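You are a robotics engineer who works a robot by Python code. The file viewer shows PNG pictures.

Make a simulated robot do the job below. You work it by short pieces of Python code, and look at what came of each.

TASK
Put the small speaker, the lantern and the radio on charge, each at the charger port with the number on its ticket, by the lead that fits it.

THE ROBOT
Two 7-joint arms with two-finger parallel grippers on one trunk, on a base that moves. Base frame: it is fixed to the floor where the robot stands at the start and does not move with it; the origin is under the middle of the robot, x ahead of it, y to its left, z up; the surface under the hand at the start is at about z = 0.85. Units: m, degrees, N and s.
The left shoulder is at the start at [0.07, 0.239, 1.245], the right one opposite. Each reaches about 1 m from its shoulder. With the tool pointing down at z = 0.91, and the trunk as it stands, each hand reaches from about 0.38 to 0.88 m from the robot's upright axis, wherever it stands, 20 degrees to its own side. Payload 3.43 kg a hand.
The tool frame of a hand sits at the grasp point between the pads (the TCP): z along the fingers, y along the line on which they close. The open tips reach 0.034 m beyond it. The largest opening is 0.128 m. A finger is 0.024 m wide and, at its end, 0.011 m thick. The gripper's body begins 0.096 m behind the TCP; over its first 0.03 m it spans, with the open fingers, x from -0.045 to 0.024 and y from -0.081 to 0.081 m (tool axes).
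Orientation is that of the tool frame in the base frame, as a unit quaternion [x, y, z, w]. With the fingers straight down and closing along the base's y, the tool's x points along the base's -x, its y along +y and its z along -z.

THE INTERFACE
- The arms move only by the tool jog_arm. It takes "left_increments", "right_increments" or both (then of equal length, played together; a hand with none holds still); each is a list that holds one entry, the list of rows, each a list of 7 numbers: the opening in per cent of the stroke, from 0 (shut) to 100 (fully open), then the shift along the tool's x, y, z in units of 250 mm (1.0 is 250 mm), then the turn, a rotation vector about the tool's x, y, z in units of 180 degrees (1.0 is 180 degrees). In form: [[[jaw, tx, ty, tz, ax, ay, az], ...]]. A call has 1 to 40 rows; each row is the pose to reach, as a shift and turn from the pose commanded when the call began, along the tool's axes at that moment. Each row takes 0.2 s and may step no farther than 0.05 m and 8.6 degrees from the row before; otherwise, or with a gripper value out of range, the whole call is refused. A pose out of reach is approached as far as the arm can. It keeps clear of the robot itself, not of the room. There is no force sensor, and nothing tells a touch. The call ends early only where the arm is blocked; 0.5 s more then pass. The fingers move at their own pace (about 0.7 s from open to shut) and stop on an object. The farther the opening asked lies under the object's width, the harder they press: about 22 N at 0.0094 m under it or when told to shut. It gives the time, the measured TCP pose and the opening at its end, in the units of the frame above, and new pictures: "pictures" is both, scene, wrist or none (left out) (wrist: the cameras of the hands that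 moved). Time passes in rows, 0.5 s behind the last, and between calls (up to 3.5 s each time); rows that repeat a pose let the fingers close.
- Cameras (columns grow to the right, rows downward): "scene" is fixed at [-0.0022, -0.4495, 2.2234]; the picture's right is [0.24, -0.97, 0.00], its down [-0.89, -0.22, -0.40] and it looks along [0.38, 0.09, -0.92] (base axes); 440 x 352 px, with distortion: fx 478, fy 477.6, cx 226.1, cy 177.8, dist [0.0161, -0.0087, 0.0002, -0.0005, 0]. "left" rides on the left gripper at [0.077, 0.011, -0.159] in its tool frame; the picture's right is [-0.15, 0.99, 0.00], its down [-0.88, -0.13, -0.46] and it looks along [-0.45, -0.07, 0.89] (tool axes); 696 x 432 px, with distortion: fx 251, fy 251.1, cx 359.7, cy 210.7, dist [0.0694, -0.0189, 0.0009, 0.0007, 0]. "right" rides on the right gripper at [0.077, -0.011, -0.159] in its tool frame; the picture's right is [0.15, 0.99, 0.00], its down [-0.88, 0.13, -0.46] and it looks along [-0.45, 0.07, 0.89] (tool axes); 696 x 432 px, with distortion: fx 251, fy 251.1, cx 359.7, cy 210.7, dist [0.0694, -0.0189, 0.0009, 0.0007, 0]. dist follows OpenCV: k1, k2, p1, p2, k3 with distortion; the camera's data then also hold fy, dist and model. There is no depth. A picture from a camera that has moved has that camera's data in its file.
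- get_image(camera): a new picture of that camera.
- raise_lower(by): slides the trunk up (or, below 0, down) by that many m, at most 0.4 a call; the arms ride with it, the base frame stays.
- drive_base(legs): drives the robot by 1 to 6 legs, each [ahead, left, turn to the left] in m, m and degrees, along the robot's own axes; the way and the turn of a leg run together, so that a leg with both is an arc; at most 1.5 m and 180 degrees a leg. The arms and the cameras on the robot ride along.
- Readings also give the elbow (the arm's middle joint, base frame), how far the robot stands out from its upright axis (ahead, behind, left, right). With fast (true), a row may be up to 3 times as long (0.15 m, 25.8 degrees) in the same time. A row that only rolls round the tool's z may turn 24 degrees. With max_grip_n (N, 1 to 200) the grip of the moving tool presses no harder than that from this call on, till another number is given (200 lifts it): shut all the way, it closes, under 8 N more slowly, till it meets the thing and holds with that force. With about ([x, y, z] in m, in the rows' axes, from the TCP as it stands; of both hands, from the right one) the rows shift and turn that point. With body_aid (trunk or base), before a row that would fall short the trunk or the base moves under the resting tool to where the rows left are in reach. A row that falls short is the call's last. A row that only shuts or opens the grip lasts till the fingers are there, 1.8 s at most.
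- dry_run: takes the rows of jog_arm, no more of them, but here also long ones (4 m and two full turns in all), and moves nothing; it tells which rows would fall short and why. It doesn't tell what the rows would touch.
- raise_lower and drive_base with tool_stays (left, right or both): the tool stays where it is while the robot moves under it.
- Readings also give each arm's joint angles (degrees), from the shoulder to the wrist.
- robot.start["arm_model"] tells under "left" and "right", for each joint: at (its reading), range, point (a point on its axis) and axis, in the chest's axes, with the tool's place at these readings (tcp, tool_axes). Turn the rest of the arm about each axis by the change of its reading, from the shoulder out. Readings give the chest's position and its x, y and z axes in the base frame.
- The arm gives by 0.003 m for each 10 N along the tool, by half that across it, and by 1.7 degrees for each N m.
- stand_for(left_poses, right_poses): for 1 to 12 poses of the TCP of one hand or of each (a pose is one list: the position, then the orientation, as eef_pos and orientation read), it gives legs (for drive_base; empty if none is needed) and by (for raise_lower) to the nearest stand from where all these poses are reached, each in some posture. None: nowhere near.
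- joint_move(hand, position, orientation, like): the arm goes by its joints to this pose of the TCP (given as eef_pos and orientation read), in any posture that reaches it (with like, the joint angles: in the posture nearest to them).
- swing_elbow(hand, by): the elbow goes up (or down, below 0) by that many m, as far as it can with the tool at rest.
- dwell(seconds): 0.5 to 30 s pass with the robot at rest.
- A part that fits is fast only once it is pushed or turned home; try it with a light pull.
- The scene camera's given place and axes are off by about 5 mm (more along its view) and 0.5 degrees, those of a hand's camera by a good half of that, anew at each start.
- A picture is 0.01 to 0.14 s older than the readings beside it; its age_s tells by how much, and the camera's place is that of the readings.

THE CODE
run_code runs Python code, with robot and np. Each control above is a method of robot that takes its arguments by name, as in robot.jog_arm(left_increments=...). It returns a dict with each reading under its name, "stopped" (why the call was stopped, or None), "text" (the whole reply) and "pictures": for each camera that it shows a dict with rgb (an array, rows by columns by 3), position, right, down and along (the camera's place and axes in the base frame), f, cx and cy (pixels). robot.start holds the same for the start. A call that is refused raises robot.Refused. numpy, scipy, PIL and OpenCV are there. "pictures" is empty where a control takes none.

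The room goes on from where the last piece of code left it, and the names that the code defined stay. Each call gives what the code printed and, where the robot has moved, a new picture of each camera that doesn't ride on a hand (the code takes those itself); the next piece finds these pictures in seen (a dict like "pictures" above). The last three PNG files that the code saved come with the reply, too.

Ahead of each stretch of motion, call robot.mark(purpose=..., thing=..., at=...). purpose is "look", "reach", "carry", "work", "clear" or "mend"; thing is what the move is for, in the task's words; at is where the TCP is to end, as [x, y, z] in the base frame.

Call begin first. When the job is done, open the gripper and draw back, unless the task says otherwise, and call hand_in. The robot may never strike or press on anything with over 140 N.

Request:
begin()

```text
The code runs in /workdir/runs/start0.
clock: 0.0
left_eef_pos: [0.5568, 0.0135, 1.247]
left_orientation: [-0.001, 1.0, 0.0, 0.0]
left_grip_width: 0.128
left_joint angles: [109.9, 16.2, -80.3, 91.6, -70.0, 104.0, -100.5]
left_elbow: [0.465, 0.3263, 1.3916]
right_eef_pos: [0.4182, -0.4383, 1.152]
right_orientation: [0.0, 1.0, 0.001, -0.001]
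right_grip_width: 0.1279
right_joint angles: [-10.0, 116.1, 16.9, 124.4, -65.5, 80.2, -141.5]
right_elbow: [0.1359, -0.62, 1.4346]
trunk travel left (down, up): [-0.725, 0.215]
robot x, y, heading: [0.0007, -0.002, -0.1]
stands out: [0.603, 0.299, 0.397, 0.71]
chest position: [0.0037, -0.0017, 1.2442]
chest axes: [[1.0, 0.0, -0.0034], [0.0, 1.0, 0.0016], [0.0034, -0.0016, 1.0]]
at 0 s; pictures: scene
```

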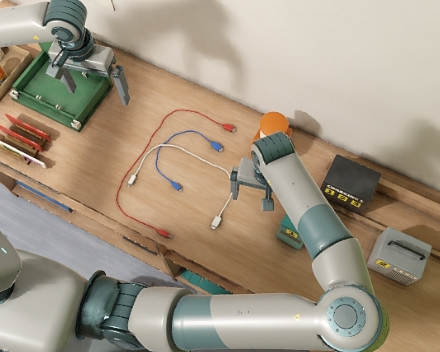

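```python
from PIL import Image
import json
print(robot.start.keys())
for k,v in robot.start.items():
    if k not in('pictures','text'): print(k,v)
def save(p,name,scale=1):
    im=Image.fromarray(np.asarray(p['rgb']).astype(np.uint8))
    if scale!=1: im=im.resize((int(im.width*scale),int(im.height*scale)),Image.LANCZOS)
    im.save(name)
P={}
for c in ['scene','left','right']:
    r=robot.get_image(camera=c)
    p=r['pictures'][c]; P[c]=p
    print(c,{k:v for k,v in p.items() if k!='rgb'})
    save(p,c+'0.png',3 if c=='scene' else 2)
```

```text
dict_keys(['stopped', 'text', 'clock', 'left_eef_pos', 'left_orientation', 'left_grip_width', 'left_joint angles', 'left_elbow', 'right_eef_pos', 'right_orientation', 'right_grip_width', 'right_joint angles', 'right_elbow', 'trunk travel left (down, up)', 'robot x, y, heading', 'stands out', 'chest position', 'chest axes', 'pictures', 'arm_model'])
stopped None
clock 0.0
left_eef_pos [0.5568, 0.0135, 1.247]
left_orientation [-0.001, 1.0, 0.0, 0.0]
left_grip_width 0.128
left_joint angles [109.9, 16.2, -80.3, 91.6, -70.0, 104.0, -100.5]
left_elbow [0.465, 0.3263, 1.3916]
right_eef_pos [0.4182, -0.4383, 1.152]
right_orientation [0.0, 1.0, 0.001, -0.001]
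right_grip_width 0.1279
right_joint angles [-10.0, 116.1, 16.9, 124.4, -65.5, 80.2, -141.5]
right_elbow [0.1359, -0.62, 1.4346]
trunk travel left (down, up) [-0.725, 0.215]
robot x, y, heading [0.0007, -0.002, -0.1]
stands out [0.603, 0.299, 0.397, 0.71]
chest position [0.0037, -0.0017, 1.2442]
chest axes [[1.0, 0.0, -0.0034], [0.0, 1.0, 0.0016], [0.0034, -0.0016, 1.0]]
arm_model {'left': {'at': [109.9, 16.25, -80.28, 91.59, -70.03, 104.01, -100.46], 'range': [[-66.0, 170.0], [-23.0, 147.0], [-147.0, 147.0], [2.0, 144.0], [-164.0, 164.0], [-115.0, 115.0], [-172.0, 172.0]], 'point': [[0.0657, 0.1653, 0.0003], [0.0657, 0.2414, 0.0002], [0.1816, 0.2774, 0.0425], [0.4585, 0.3306, 0.1497], [0.5071, 0.2362, 0.1871], [0.5473, 0.018, 0.2433], [0.5477, 0.0179, 0.1883]], 'axis': [[0.0, -1.0, 0.0016], [-0.3437, 0.0015, 0.9391], [-0.9016, -0.2803, -0.3295], [0.3831, -0.1635, -0.9091], [-0.1758, 0.9533, -0.2456], [0.9831, 0.1828, 0.0058], [-0.0063, 0.0024, 1.0]], 'slides': [False, False, False, False, False, False, False], 'tcp': [0.5488, 0.0175, 0.0073], 'tool_axes': [[-1.0, -0.0014, -0.0063], [-0.0013, 1.0, -0.0024], [0.0063, -0.0024, -1.0]]}, 'right': {'at': [-9.98, 116.1, 16.94, 124.43, -65.54, 80.17, -141.51], 'range': [[-66.0, 170.0], [-23.0, 147.0], [-147.0, 147.0], [2.0, 144.0], [-164.0, 164.0], [-115.0, 115.0], [-172.0, 172.0]], 'point': [[0.0657, -0.1613, 0.0008], [0.0657, -0.2375, 0.001], [0.0753, -0.3528, 0.0569], [0.13, -0.6177, 0.1904], [0.2334, -0.5734, 0.1858], [0.4101, -0.4331, 0.1475], [0.4104, -0.4332, 0.0925]], 'axis': [[0.0, -1.0, 0.0016], [-0.9855, 0.0003, 0.1699], [0.0747, -0.8973, 0.435], [-0.1412, 0.4223, 0.8954], [0.772, 0.6132, -0.1674], [-0.6226, 0.7825, -0.0048], [0.0056, -0.0017, -1.0]], 'slides': [False, False, False, False, False, False, False], 'tcp':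 [0.4114, -0.4335, -0.0885], 'tool_axes': [[-1.0, -0.0003, -0.0056], [-0.0003, 1.0, -0.0017], [0.0056, -0.0017, -1.0]]}}
scene {'position': array([-2.2000e-03, -4.4950e-01,  2.2234e+00]), 'right': array([ 0.2378, -0.9713,  0.    ]), 'down': array([-0.8923, -0.2184, -0.3951]), 'along': array([ 0.3838,  0.094 , -0.9186]), 'f': 478.0, 'cx': 226.1, 'cy': 177.8, 'fy': 477.6, 'dist': array([ 0.0161, -0.0087,  0.0002, -0.0005,  0.    ]), 'model': 'radial', 'age_s': 0.023}
left {'position': array([0.4818, 0.0258, 1.4075]), 'right': array([0.145 , 0.9894, 0.0018]), 'down': array([ 0.8805, -0.1298,  0.4559]), 'along': array([ 0.4514, -0.0645, -0.89  ]), 'f': 251.0, 'cx': 359.7, 'cy': 210.7, 'fy': 251.1, 'dist': array([ 0.0694, -0.0189,  0.0009,  0.0007,  0.    ]), 'model': 'radial', 'age_s': 0.036}
right {'position': array([ 0.3417, -0.4487,  1.3099]), 'right': array([-0.1484,  0.989 ,  0.0014]), 'down': array([0.8808, 0.1315, 0.4548]), 'along': array([ 0.4495,  0.0687, -0.8907]), 'f': 251.0, 'cx': 359.7, 'cy': 210.7, 'fy': 251.1, 'dist': array([ 0.0694, -0.0189,  0.0009,  0.0007,  0.    ]), 'model': 'radial', 'age_s': 0.042}
at 0 s; pictures: scene0.png, left0.png, right0.png
```

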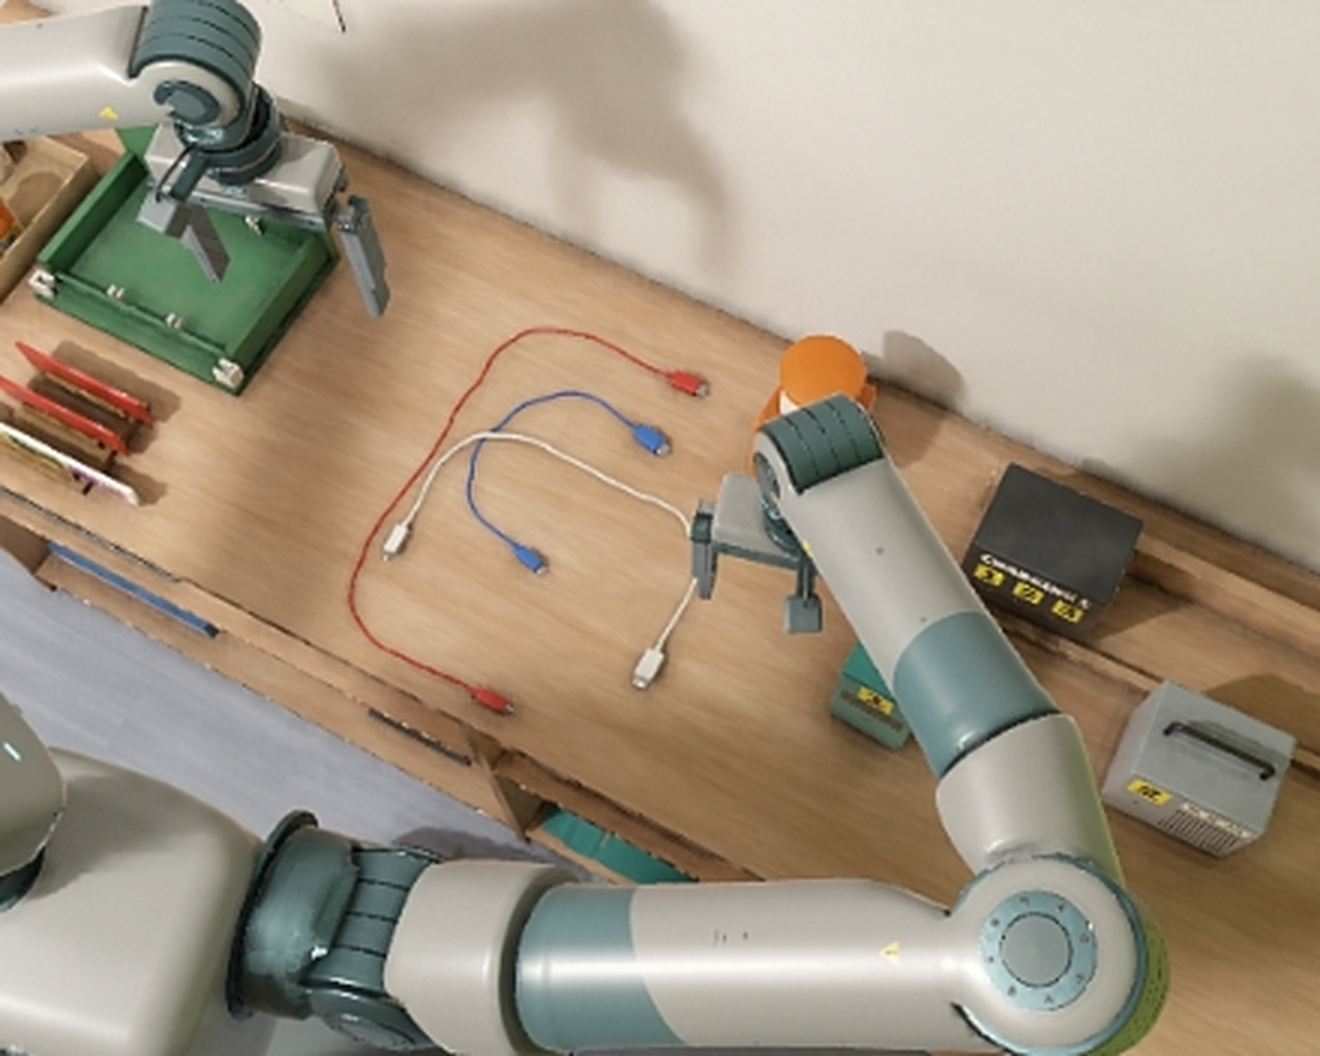

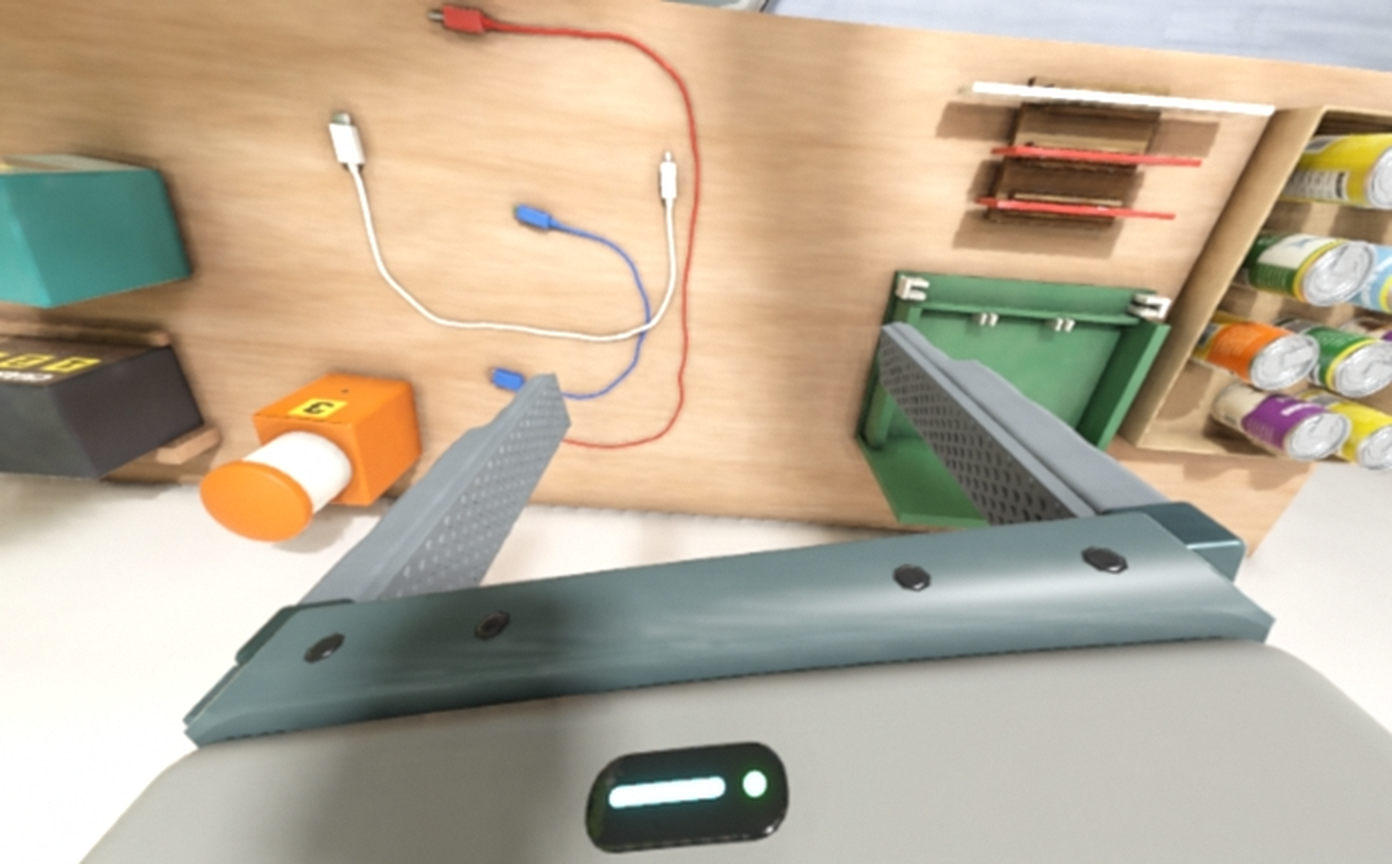

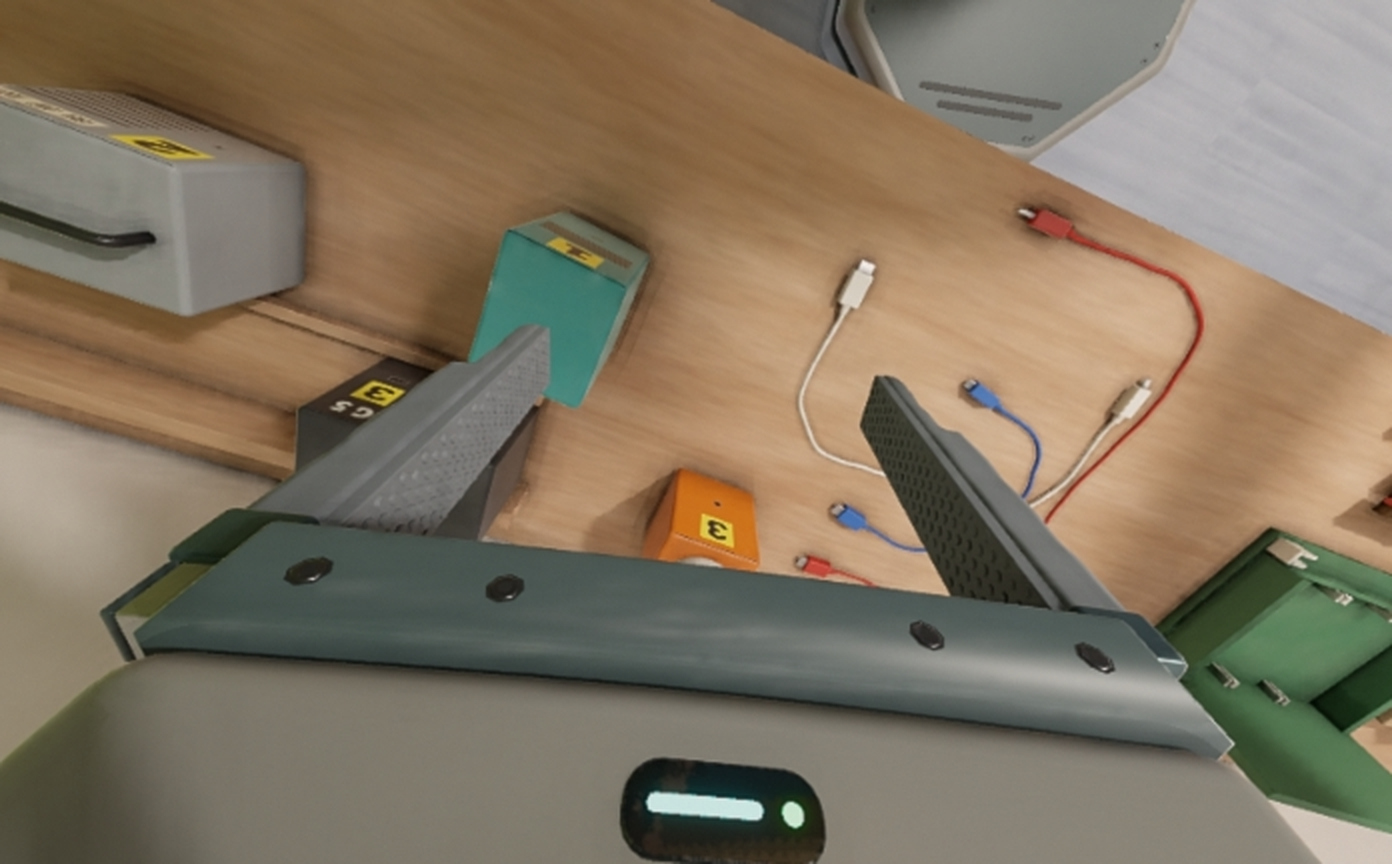

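```python
import cv2
from scipy.spatial.transform import Rotation as Rot
np.set_printoptions(precision=4,suppress=True,linewidth=160)
def Kmat(p): return np.array([[p['f'],0,p['cx']],[0,p.get('fy',p['f']),p['cy']],[0,0,1.]])
def Rcw(p): return np.array([p['right'],p['down'],p['along']])
def ray(p,uv):
    x=cv2.undistortPoints(np.array([[uv]],float),Kmat(p),np.array(p['dist'],float))[0,0]
    d=Rcw(p).T@np.array([x[0],x[1],1.]); return d/np.linalg.norm(d)
def onz(p,uv,z):
    d=ray(p,uv); o=np.array(p['position']); return o+d*(z-o[2])/d[2]
def onplane(p,uv,p0,n):
    d=ray(p,uv); o=np.array(p['position']); return o+d*((np.array(p0)-o)@n)/(d@n)
def proj(p,X):
    X=np.atleast_2d(np.array(X,float)); c=(X-np.array(p['position']))@Rcw(p).T
    uv,_=cv2.projectPoints(c,np.zeros(3),np.zeros(3),Kmat(p),np.array(p['dist'],float)); return uv[:,0,:].squeeze()
def tri(obs):
    A=np.zeros((3,3));b=np.zeros(3)
    for p,uv in obs:
        d=ray(p,uv);M=np.eye(3)-np.outer(d,d);A+=M;b+=M@np.array(p['position'])
    X=np.linalg.solve(A,b)
    return X,[np.round(proj(p,X)-np.array(uv),1) for p,uv in obs]
def avgshot(c,n=6):
    ps=[robot.get_image(camera=c)['pictures'][c] for i in range(n)]
    p=dict(ps[-1]); p['rgb']=np.mean([np.asarray(q['rgb'],float) for q in ps],0); return p
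def crop(p,box,scale,name=None,grid=10,gain=1,gamma=1,pts=None):
    from PIL import ImageDraw
    x0,y0,x1,y1=box
    a=np.clip(np.asarray(p['rgb'],float)*gain,0,255)
    a=255*(a/255)**gamma
    im=Image.fromarray(a.astype(np.uint8)).crop(box).resize(((x1-x0)*scale,(y1-y0)*scale),Image.BICUBIC)
    d=ImageDraw.Draw(im)
    if grid:
        for x in range((x0//grid+1)*grid,x1,grid):
            X=(x-x0+.5)*scale; d.line([X,0,X,6],fill=(255,255,0)); d.text((X+2,6),str(x),fill=(255,255,0))
        for y in range((y0//grid+1)*grid,y1,grid):
            Y=(y-y0+.5)*scale; d.line([0,Y,6,Y],fill=(255,255,0)); d.text((8,Y-5),str(y),fill=(255,255,0))
    if pts is not None:
        for u,v in np.atleast_2d(pts):
            X=(u-x0+.5)*scale;Y=(v-y0+.5)*scale; d.ellipse([X-2,Y-2,X+2,Y+2],fill=(255,0,255))
    if name: im.save(name)
    return im
for c in ['scene','left','right']: P[c]=avgshot(c,8)
P0=dict(P)
crop(P['scene'],(240,100,440,300),7,'a.png',20)
crop(P['right'],(0,20,400,300),4,'b.png',20)
crop(P['left'],(0,0,380,280),4,'c.png',20)
print(robot.get_image(camera='scene')['text'])
```

```text
taken
at 0 s; pictures: a.png, b.png, c.png
```

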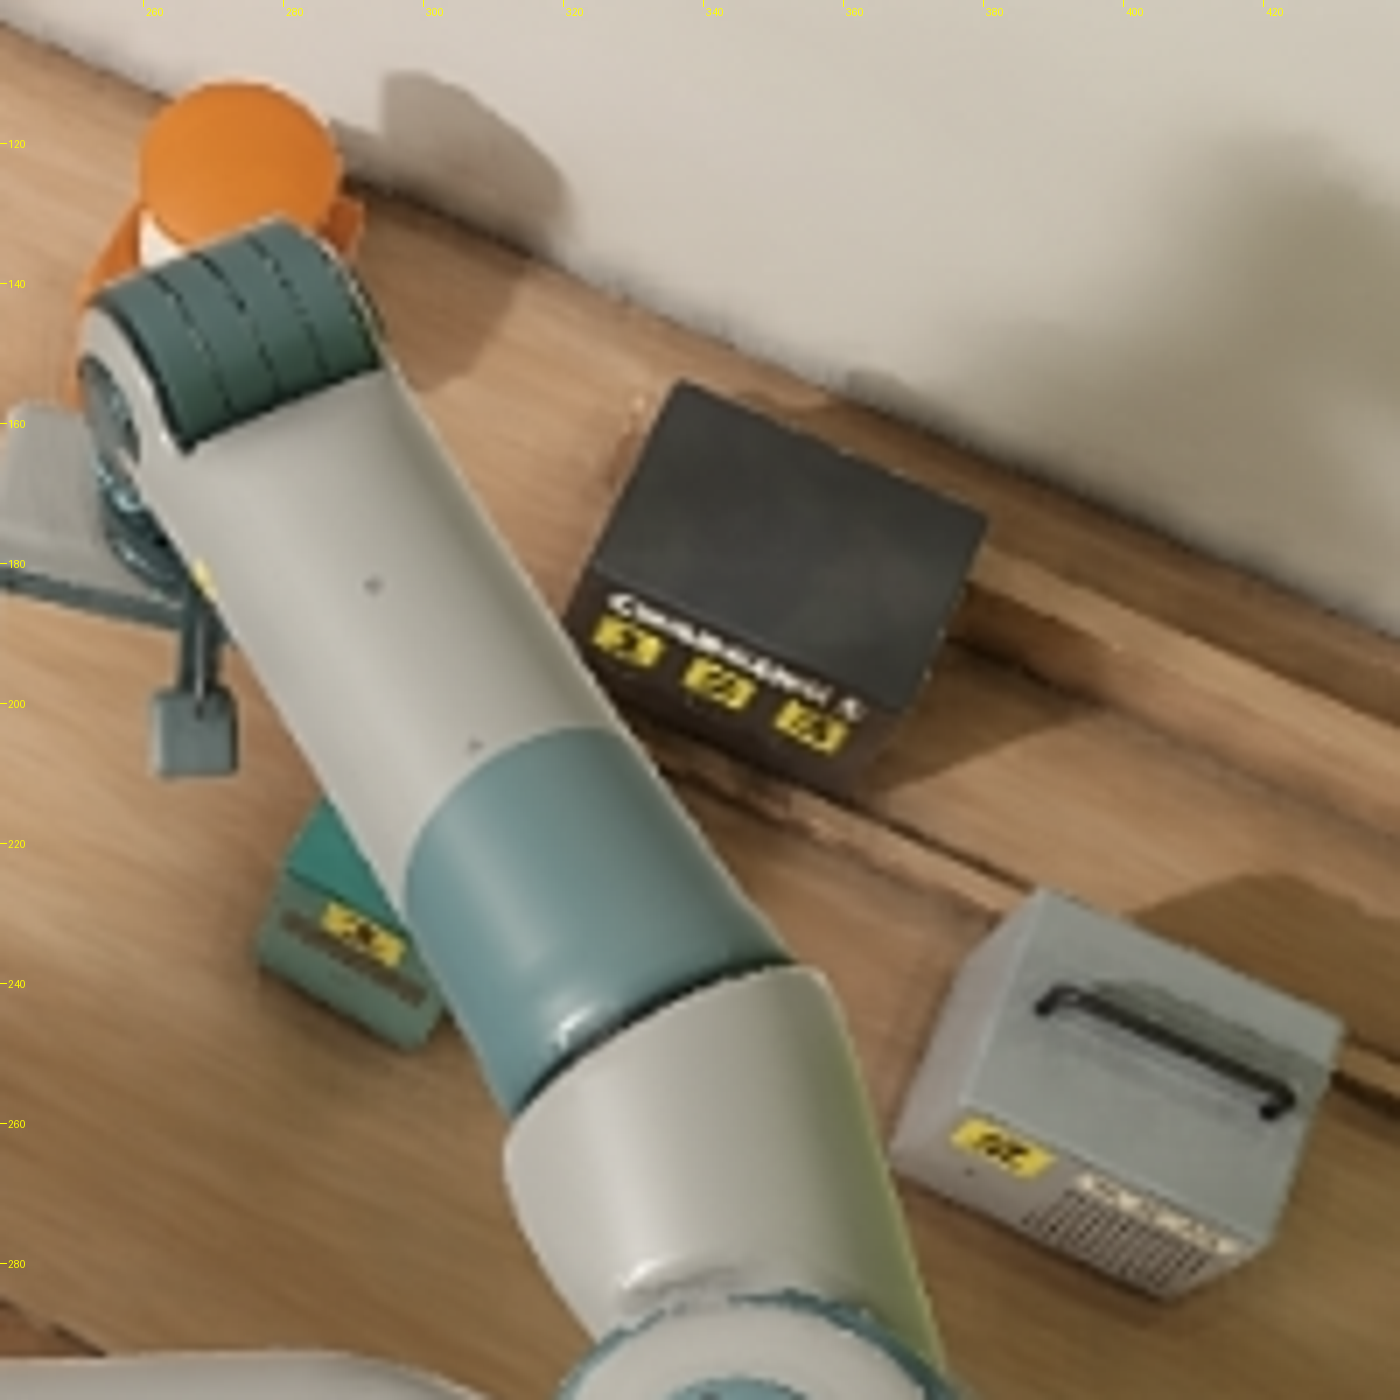

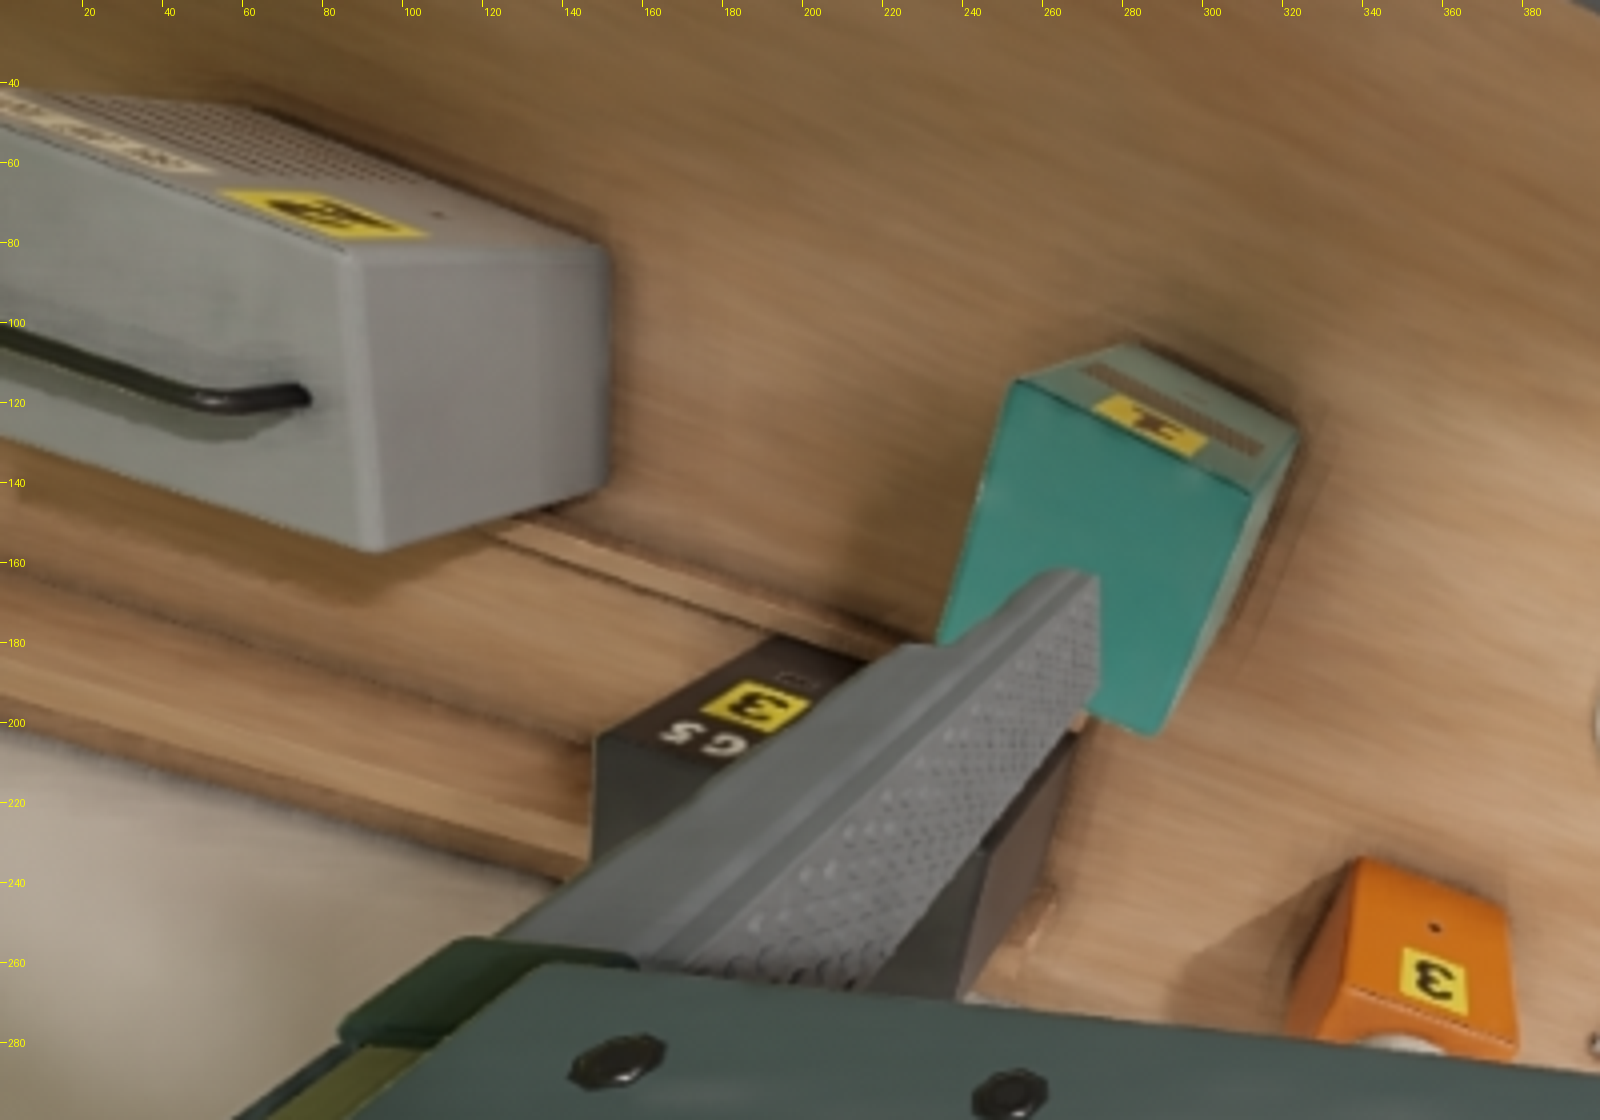

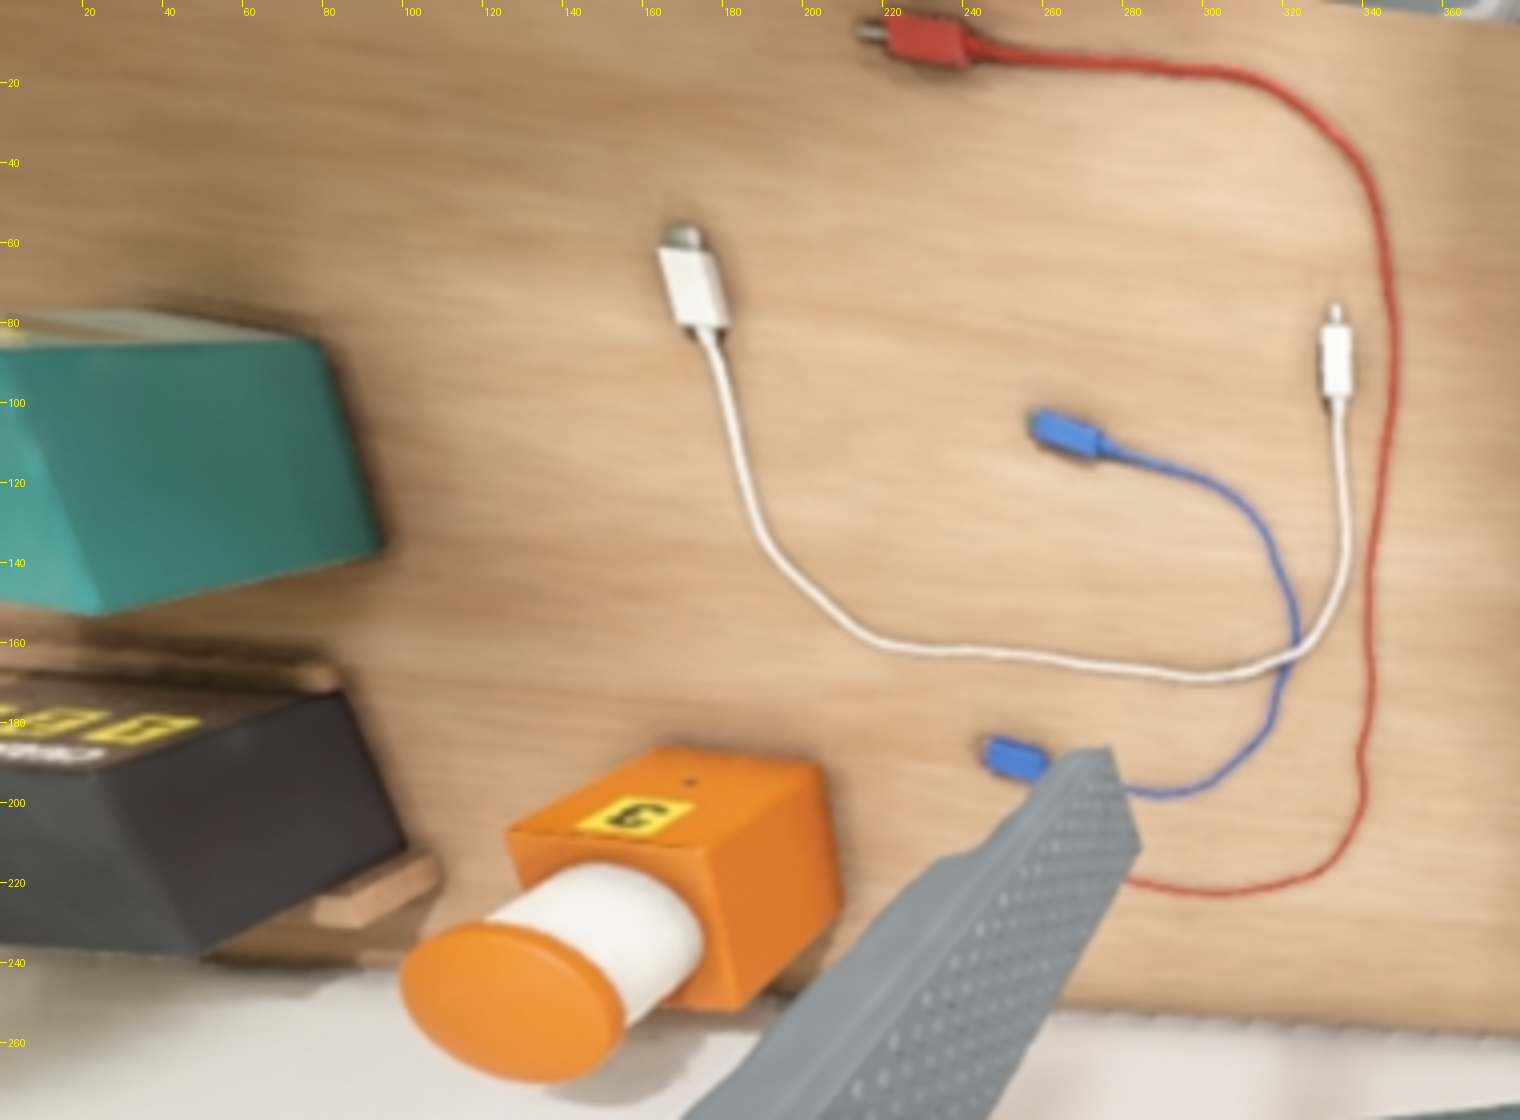

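```python
crop(P['right'],(390,80,620,310),6,'a.png',10)
crop(P['scene'],(105,95,255,250),9,'b.png',10)
ims=[crop(P['right'],(240,90,340,150),8,None,10,gain=1.4),crop(P['right'],(140,165,240,225),8,None,10,gain=2.5),crop(P['right'],(50,45,150,105),8,None,10,gain=1.4),crop(P['right'],(310,225,410,285),8,None,10)]
def sheet(ims,name,cols=2):
    w=max(i.width for i in ims);h=max(i.height for i in ims)
    S=Image.new('RGB',(w*cols,h*((len(ims)+cols-1)//cols)))
    for k,i in enumerate(ims): S.paste(i,((k%cols)*w,(k//cols)*h))
    S.save(name)
sheet(ims,'c.png')
```

```text
at 0 s; pictures: a.png, b.png, c.png
```

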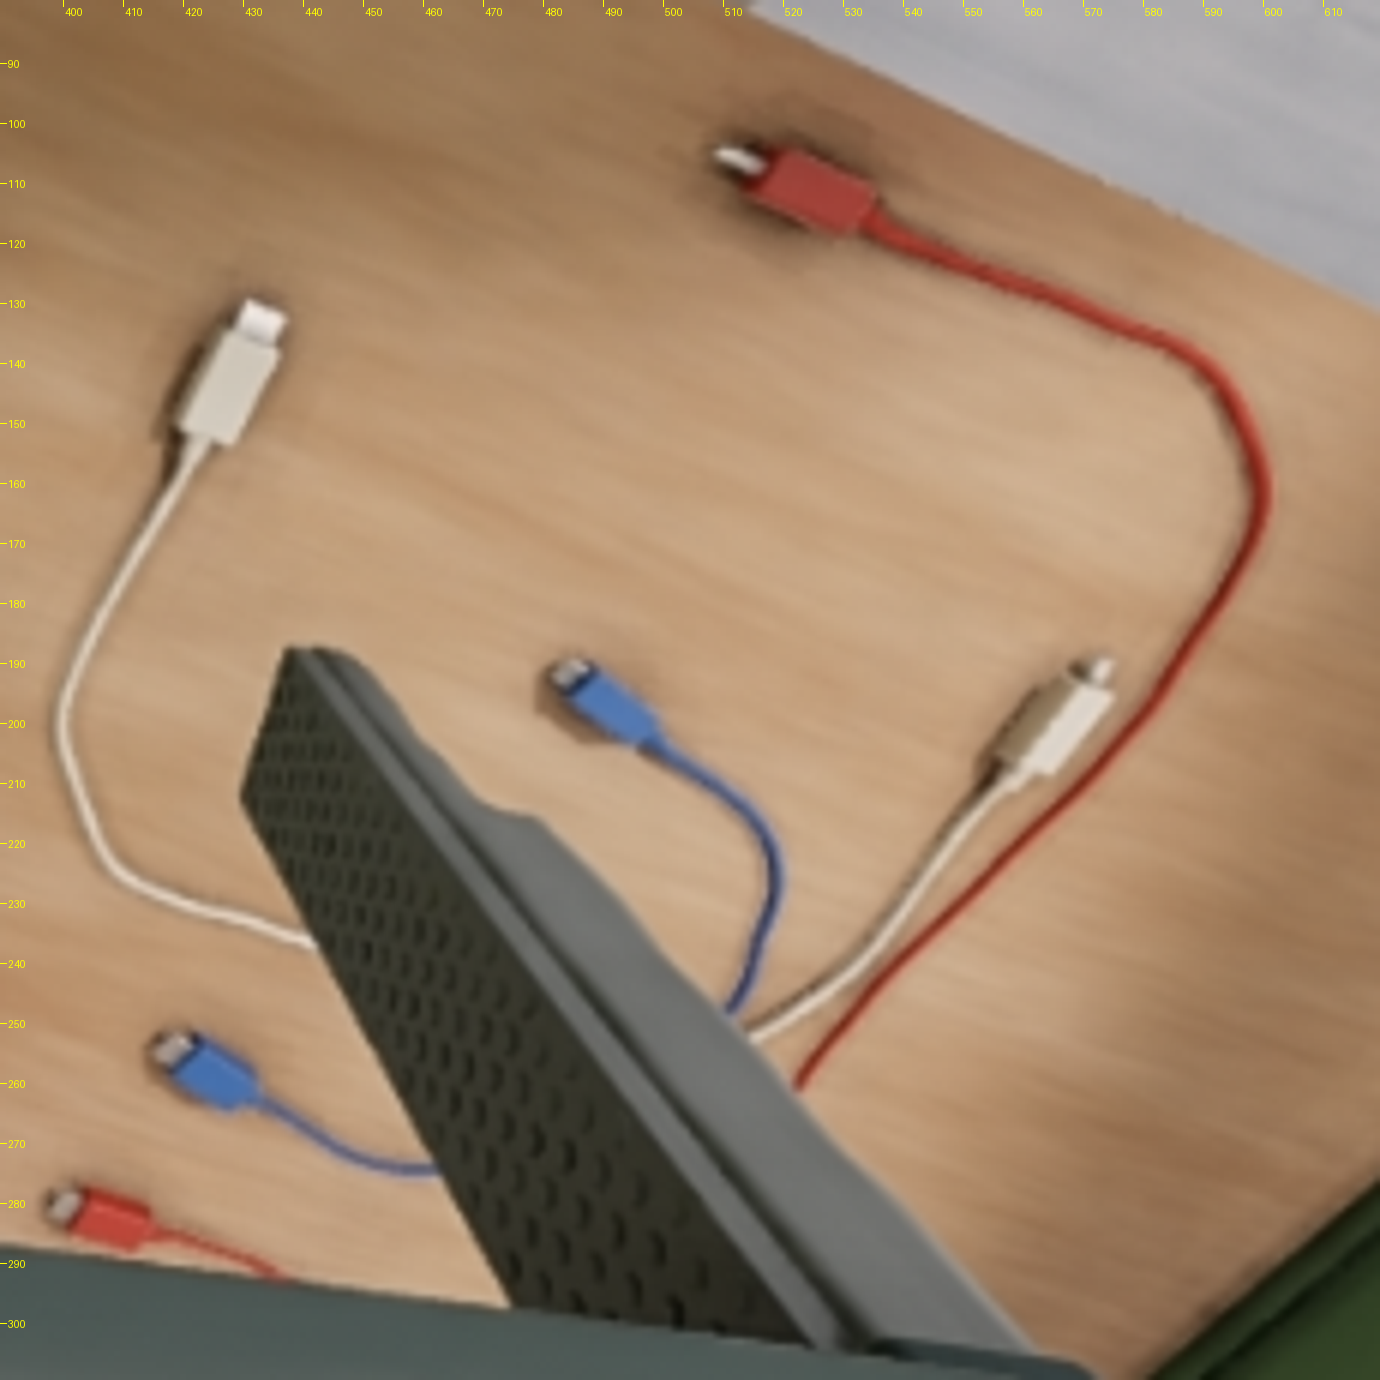

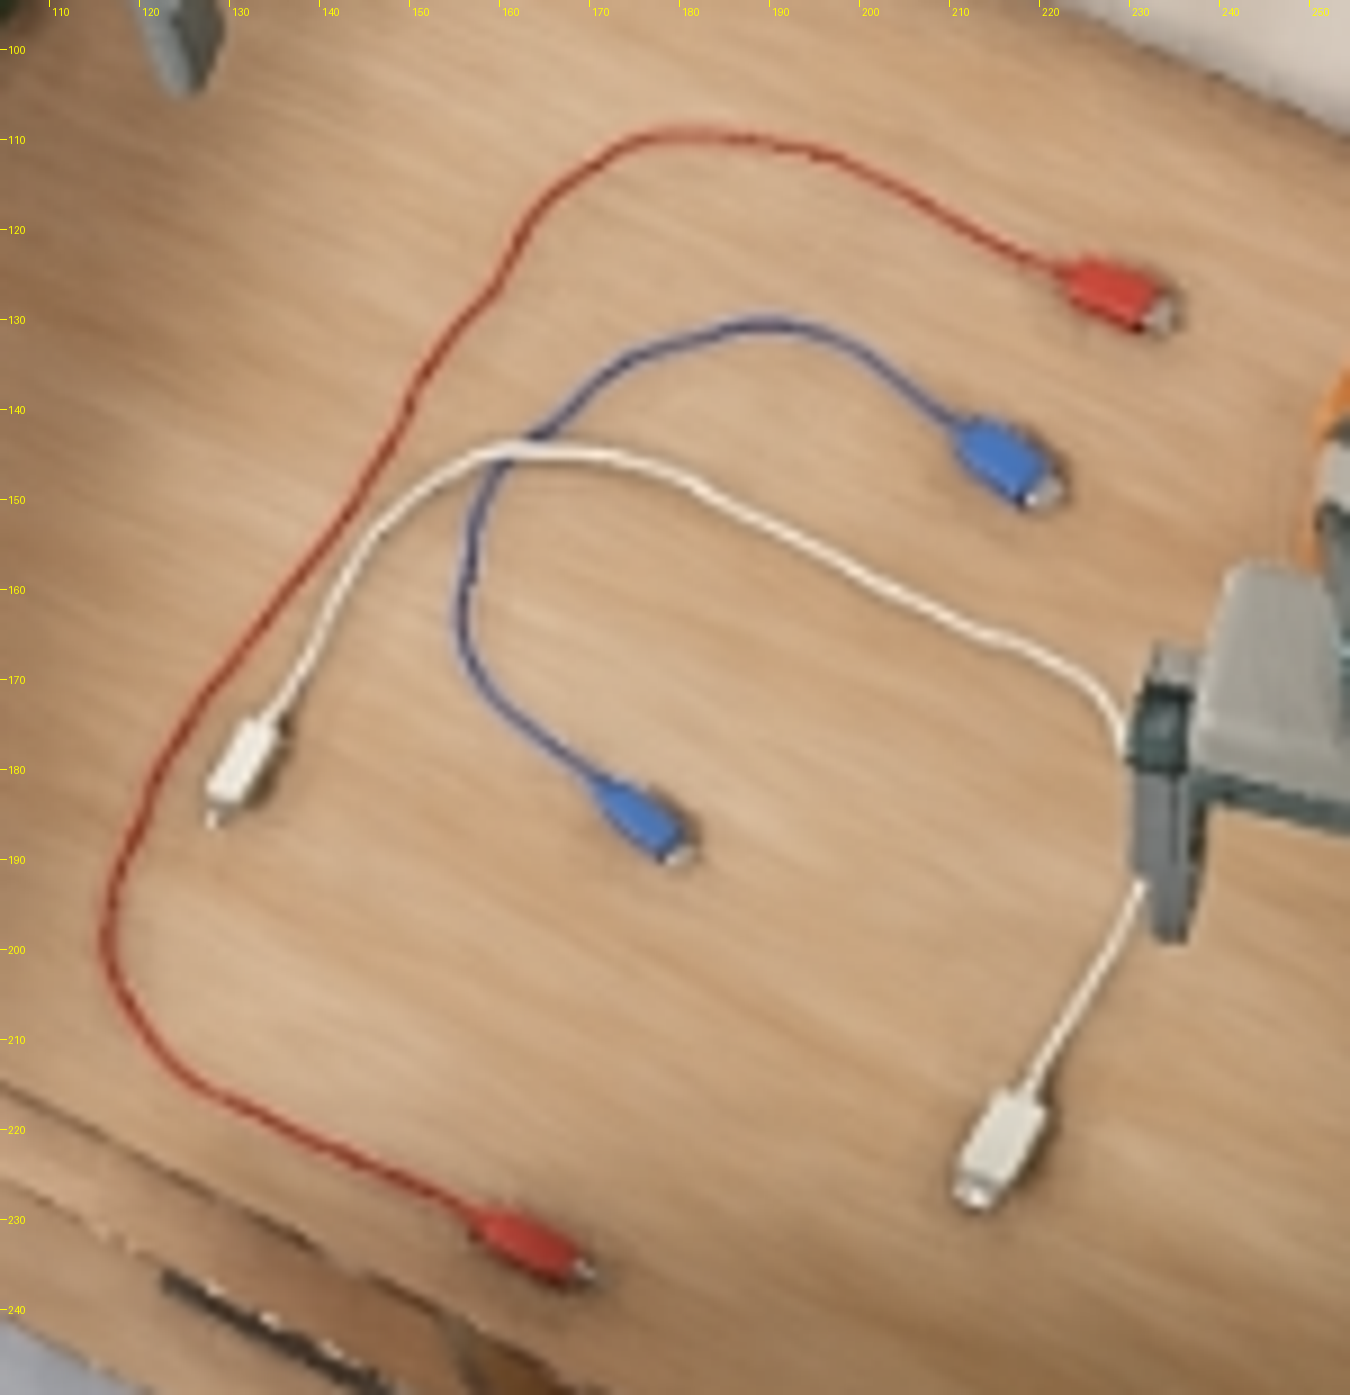

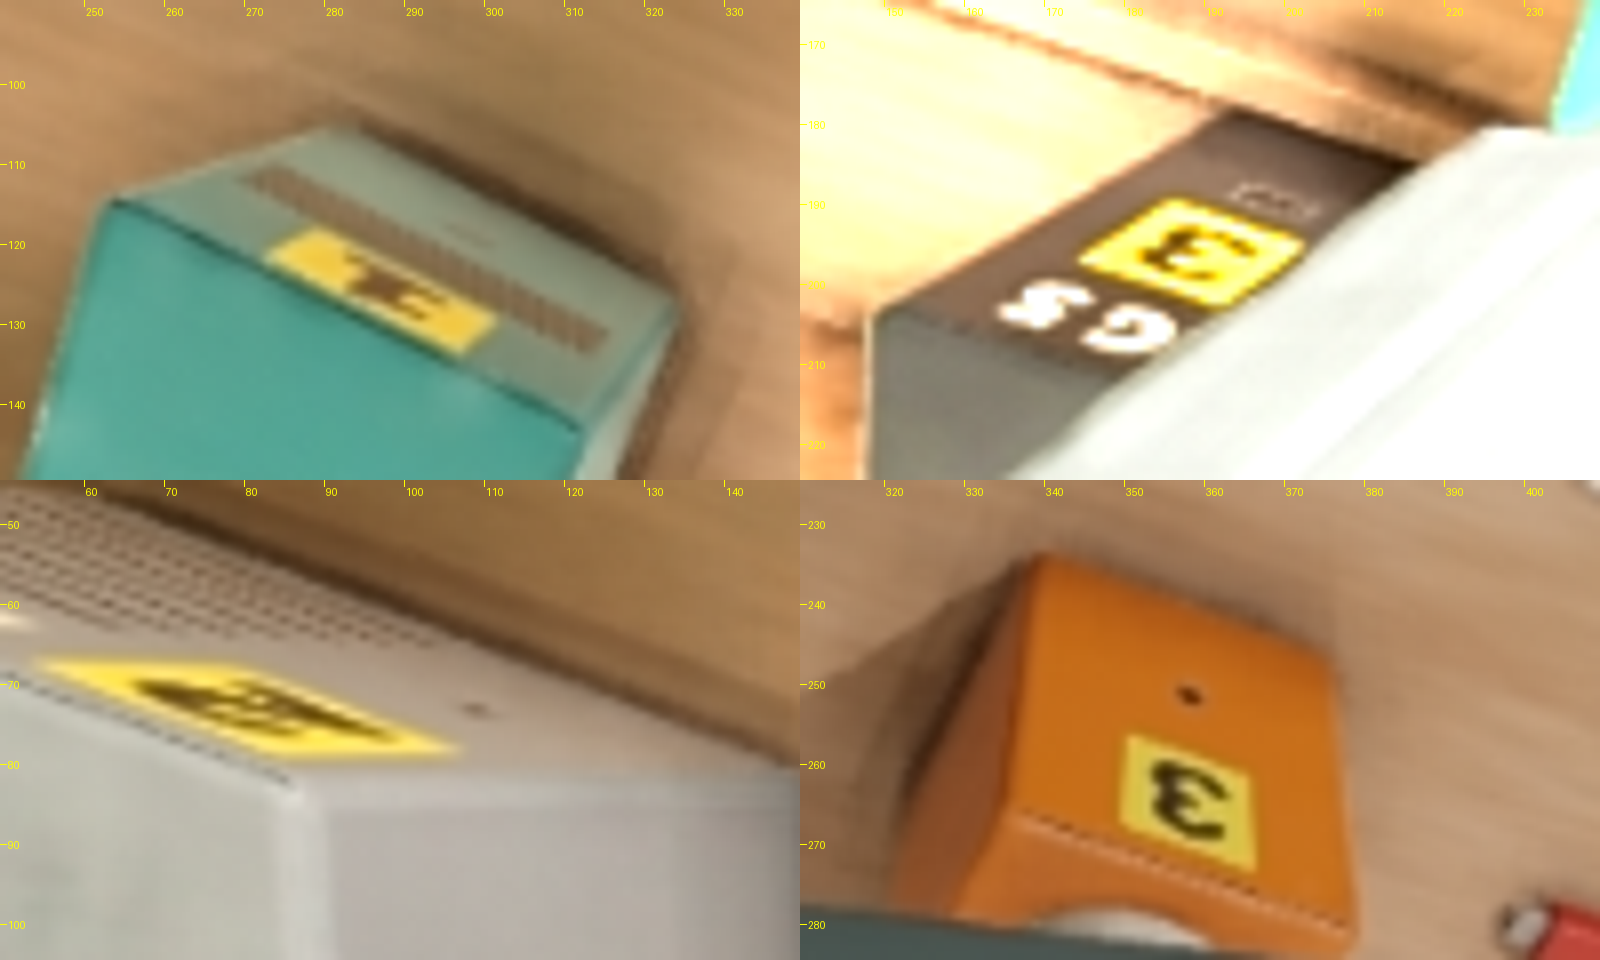

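```python
S,L,R=P['scene'],P['left'],P['right']
def T(name,obs):
    X,res=tri(obs); print(name,X,res); return X
T('whiteA body',[(S,(215.8,221.2)),(L,(172.6,71.5)),(R,(427.7,143.8))])
T('whiteD body',[(S,(131.3,179.2)),(L,(333.4,89.3)),(R,(567.5,200.5))])
T('redD body',[(S,(163.5,233)),(L,(231.5,9.3)),(R,(525.5,111.5))])
T('blueD body',[(S,(175.5,185.5)),(L,(266,107.5)),(R,(491.5,197.5))])
T('blueA body',[(S,(215.8,145.7)),(L,(253.5,189)),(R,(425.5,259))])
T('redA body',[(S,(228,127)),(R,(408.5,282.7))])
T('lantern socket',[(L,(171.7,194.7)),(R,(358,251.3))])
T('lantern top front L',[(L,(176,211.5)),(R,(378.5,281))])
T('lantern top front R',[(L,(126.5,207.5)),(R,(336,266))])
T('lantern bot front L',[(L,(204.5,191.5)),(R,(375.5,246.5))])
T('lantern bot front R',[(L,(164,186)),(R,(339.5,233.7))])
T('radio socket',[(S,(377.8,266.7)),(R,(109,73.2))])
T('radio top front L',[(S,(376.3,257)),(R,(87,83))])
T('radio top back L',[(S,(388.5,226.5)),(R,(92,157))])
T('radio bot front L',[(S,(366.5,263)),(R,(150.5,81))])
T('spk top front L',[(S,(280.5,223.5)),(R,(312,143))])
T('spk bot front L',[(S,(276,235.5)),(R,(324,128)),(L,(78,84))])
T('spk bot front R',[(S,(298.5,249.7)),(R,(282.5,105))])
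T('spk top back L',[(R,(288,203)),(L,(23,153))])
T('chg top front R',[(S,(369.5,200.7)),(R,(148.5,203.5))])
T('chg top front L',[(S,(324.7,180)),(R,(246,232)),(L,(25,192.5))])
T('chg top back L',[(S,(336.7,153.7)),(L,(48.5,238))])
T('chg tag3',[(S,(355.5,203.3)),(R,(188.5,196))])
for n,uv in [('chg top FL',(324.7,180)),('FR',(369.5,200.7)),('BL',(336.7,153.7)),('BR',(380.7,173.7))]: print(n,onz(S,uv,0.96))
for uv in [(0,163),(105,215),(150,237),(200,262),(100,43),(215,92),(320,138),(439,193)]: print(uv,onz(S,uv,0.85))
```

```text
whiteA body [ 0.4223 -0.3144  0.8589] [array([0.2, 0.3]), array([-0. , -0.4]), array([0.1, 0.9])]
whiteD body [ 0.4903 -0.0262  0.8608] [array([-0.2,  0.7]), array([-0.1,  0.2]), array([-0.1,  1. ])]
redD body [ 0.3501 -0.1728  0.8593] [array([0. , 0.3]), array([-0.1, -0.2]), array([-0. ,  0.7])]
blueD body [ 0.504  -0.1654  0.8592] [array([0.2, 0.5]), array([0.2, 0.3]), array([0.4, 0.5])]
blueA body [ 0.6687 -0.2509  0.857 ] [array([-0.1,  0.2]), array([0.1, 0.1]), array([-0.1,  0.2])]
redA body [ 0.7477 -0.2709  0.8508] [array([-0.4,  0.2]), array([-0.6,  0.3])]
lantern socket [ 0.6436 -0.4066  0.8944] [array([ 0.1, -0.3]), array([-0.1,  0.2])]
lantern top front L [ 0.6601 -0.3655  0.9542] [array([ 0.1, -0.1]), array([-0.1,  0.1])]
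lantern top front R [ 0.6363 -0.4472  0.9572] [array([ 0.3, -0.7]), array([-0.4,  0.7])]
lantern bot front L [ 0.6588 -0.3661  0.8505] [array([ 0.2, -0.9]), array([-0.4,  0.9])]
lantern bot front R [ 0.6341 -0.4482  0.8526] [array([ 0.1, -0.2]), array([-0.1,  0.2])]
radio socket [ 0.3892 -0.7887  0.9008] [array([ 0. , -0.1]), array([ 0.1, -0.1])]
radio top front L [ 0.3968 -0.7664  0.9611] [array([ 0.1, -0.2]), array([ 0.1, -0.4])]
radio top back L [ 0.4898 -0.7887  0.9619] [array([ 0. , -0.2]), array([-0. , -0.3])]
radio bot front L [ 0.3978 -0.763   0.8668] [array([-0.8,  1.2]), array([-1.1,  2.6])]
spk top front L [ 0.4192 -0.4979  0.9852] [array([-0., -0.]), array([-0.,  0.])]
spk bot front L [ 0.4214 -0.4974  0.8575] [array([-0.1,  0.5]), array([0.5, 0.3]), array([-0.2,  0.7])]
spk bot front R [ 0.3965 -0.5691  0.8562] [array([-0.2,  0.1]), array([-0.3,  0.2])]
spk top back L [ 0.5131 -0.5285  0.9796] [array([-0.6,  1. ]), array([ 0.3, -1. ])]
chg top front R [ 0.5487 -0.7276  0.9683] [array([0. , 0.3]), array([0.2, 0.7])]
chg top front L [ 0.5816 -0.5959  0.9654] [array([-0.2,  0.6]), array([-0.5,  0.9]), array([0.4, 0.2])]
chg top back L [ 0.674  -0.6166  0.9683] [array([ 0. , -0.2]), array([ 0. , -0.2])]
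chg tag3 [ 0.5508 -0.6988  0.9252] [array([-0. ,  0.1]), array([0. , 0.2])]
chg top FL [ 0.5863 -0.5968  0.96  ]
FR [ 0.5535 -0.7292  0.96  ]
BL [ 0.678  -0.6177  0.96  ]
BR [ 0.6443 -0.7503  0.96  ]
(0, 163) [0.4514 0.3967 0.85  ]
(105, 215) [0.3656 0.0174 0.85  ]
(150, 237) [ 0.3321 -0.1352  0.85  ]
(200, 262) [ 0.2947 -0.2987  0.85  ]
(100, 43) [0.9717 0.2498 0.85  ]
(215, 92) [ 0.8703 -0.1972  0.85  ]
(320, 138) [ 0.7806 -0.5713  0.85  ]
(439, 193) [ 0.678  -0.9578  0.85  ]
at 0 s; pictures: none, as the robot has not moved
```

```python
A0=np.radians(-14.0); U=np.array([np.cos(A0),np.sin(A0),0]); V=np.array([-np.sin(A0),np.cos(A0),0]); Z=np.array([0,0,1.])
def uvz(X): X=np.array(X,float); return np.array([X@U,X@V,X[2]])
def xyz(u,v,z): return u*U+v*V+z*Z
def ortho(p,z,ur=(0.3,0.95),vr=(-0.9,0.25),res=0.001,gain=1):
    from PIL import ImageDraw
    us=np.arange(ur[1],ur[0],-res); vs=np.arange(vr[1],vr[0],-res)
    G=us[:,None,None]*U+vs[None,:,None]*V+z*Z
    uv=proj(p,G.reshape(-1,3)).reshape(len(us),len(vs),2).astype(np.float32)
    a=cv2.remap(np.asarray(p['rgb'],np.float32),uv[...,0],uv[...,1],cv2.INTER_CUBIC)
    im=Image.fromarray(np.clip(a*gain,0,255).astype(np.uint8)); d=ImageDraw.Draw(im)
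    st=0.05 if res>=0.0005 else 0.01
    for u in np.arange(np.ceil(ur[0]/st)*st,ur[1],st):
        y=(ur[1]-u)/res; d.line([0,y,8,y],fill=(255,255,0)); d.text((10,y-5),'%.2f'%u,fill=(255,255,0))
    for v in np.arange(np.ceil(vr[0]/st)*st,vr[1],st):
        x=(vr[1]-v)/res; d.line([x,0,x,8],fill=(255,255,0)); d.text((x+2,8),'%.2f'%v,fill=(255,255,0))
    return im
sheet([ortho(S,0.853),ortho(R,0.853)],'a.png',1)
def plen(p,pts,z=0.853):
    X=np.array([onz(p,q,z) for q in pts]); return np.linalg.norm(np.diff(X,axis=0),axis=1).sum()
def s2(pts): return [(105+x/9-.5,95+y/9-.5) for x,y in pts]
print('blue',plen(S,s2([(960,430),(870,355),(800,327),(750,325),(630,362),(500,462),(475,520),(462,620),(475,680),(510,720),(605,790)])))
print('red',plen(S,s2([(1065,275),(830,157),(700,133),(630,145),(540,205),(490,295),(430,365),(350,510),(205,700),(155,785),(115,890),(110,960),(150,1045),(200,1088),(480,1220)])))
print('white',plen(L,[(175,81),(180,96),(186,122),(192,137),(215,158),(225,161),(255,163),(300,169),(315,166),(327,160),(334,148),(336,135),(334,99)]))
# arm model
AM=robot.start['arm_model']
def fk(hand,q,chest=None,all=False):
    m=AM[hand]; Rm=np.eye(3); t=np.zeros(3); pts=[]
    for i in range(7):
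        a=np.array(m['axis'][i]);a/=np.linalg.norm(a); p=np.array(m['point'][i])
        pts.append(Rm@p+t)
        Ri=Rot.from_rotvec(a*np.radians(q[i]-m['at'][i])).as_matrix()
        t=Rm@(p-Ri@p)+t; Rm=Rm@Ri
    pos=Rm@np.array(m['tcp'])+t; Rt=Rm@np.array(m['tool_axes']).T
    c=robot.start if chest is None else chest
    C=np.array(c['chest axes']).T; o=np.array(c['chest position'])
    if all: return C@pos+o, C@Rt,[C@p+o for p in pts]
    return C@pos+o, C@Rt
print(fk('right',robot.start['right_joint angles']))
def toolR(head,tilt=0):
    # heading of the tool's -x (deg), fingers leaning forward by tilt
    R0=np.array([[-1,0,0],[0,1,0],[0,0,-1.]])
    return Rot.from_euler('z',head,degrees=True).as_matrix()@Rot.from_euler('y',-tilt,degrees=True).as_matrix()@R0
print(toolR(0,30))
sheet([crop(R,(500,95,545,125),16,None,5),crop(R,(545,183,590,213),16,None,5),crop(L,(205,0,250,30),16,None,5),crop(L,(312,72,357,102),16,None,5)],'b.png')
```

```text
blue 0.3472764705120539
red 0.7085283595318554
white 0.539007224959846
(array([ 0.4146, -0.4352,  1.1534]), array([[-1.    ,  0.0008,  0.0006],
       [ 0.0008,  1.    ,  0.0001],
       [-0.0006,  0.0001, -1.    ]]))
[[-0.866  0.     0.5  ]
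 [ 0.     1.     0.   ]
 [-0.5    0.    -0.866]]
at 0 s; pictures: a.png, b.png
```

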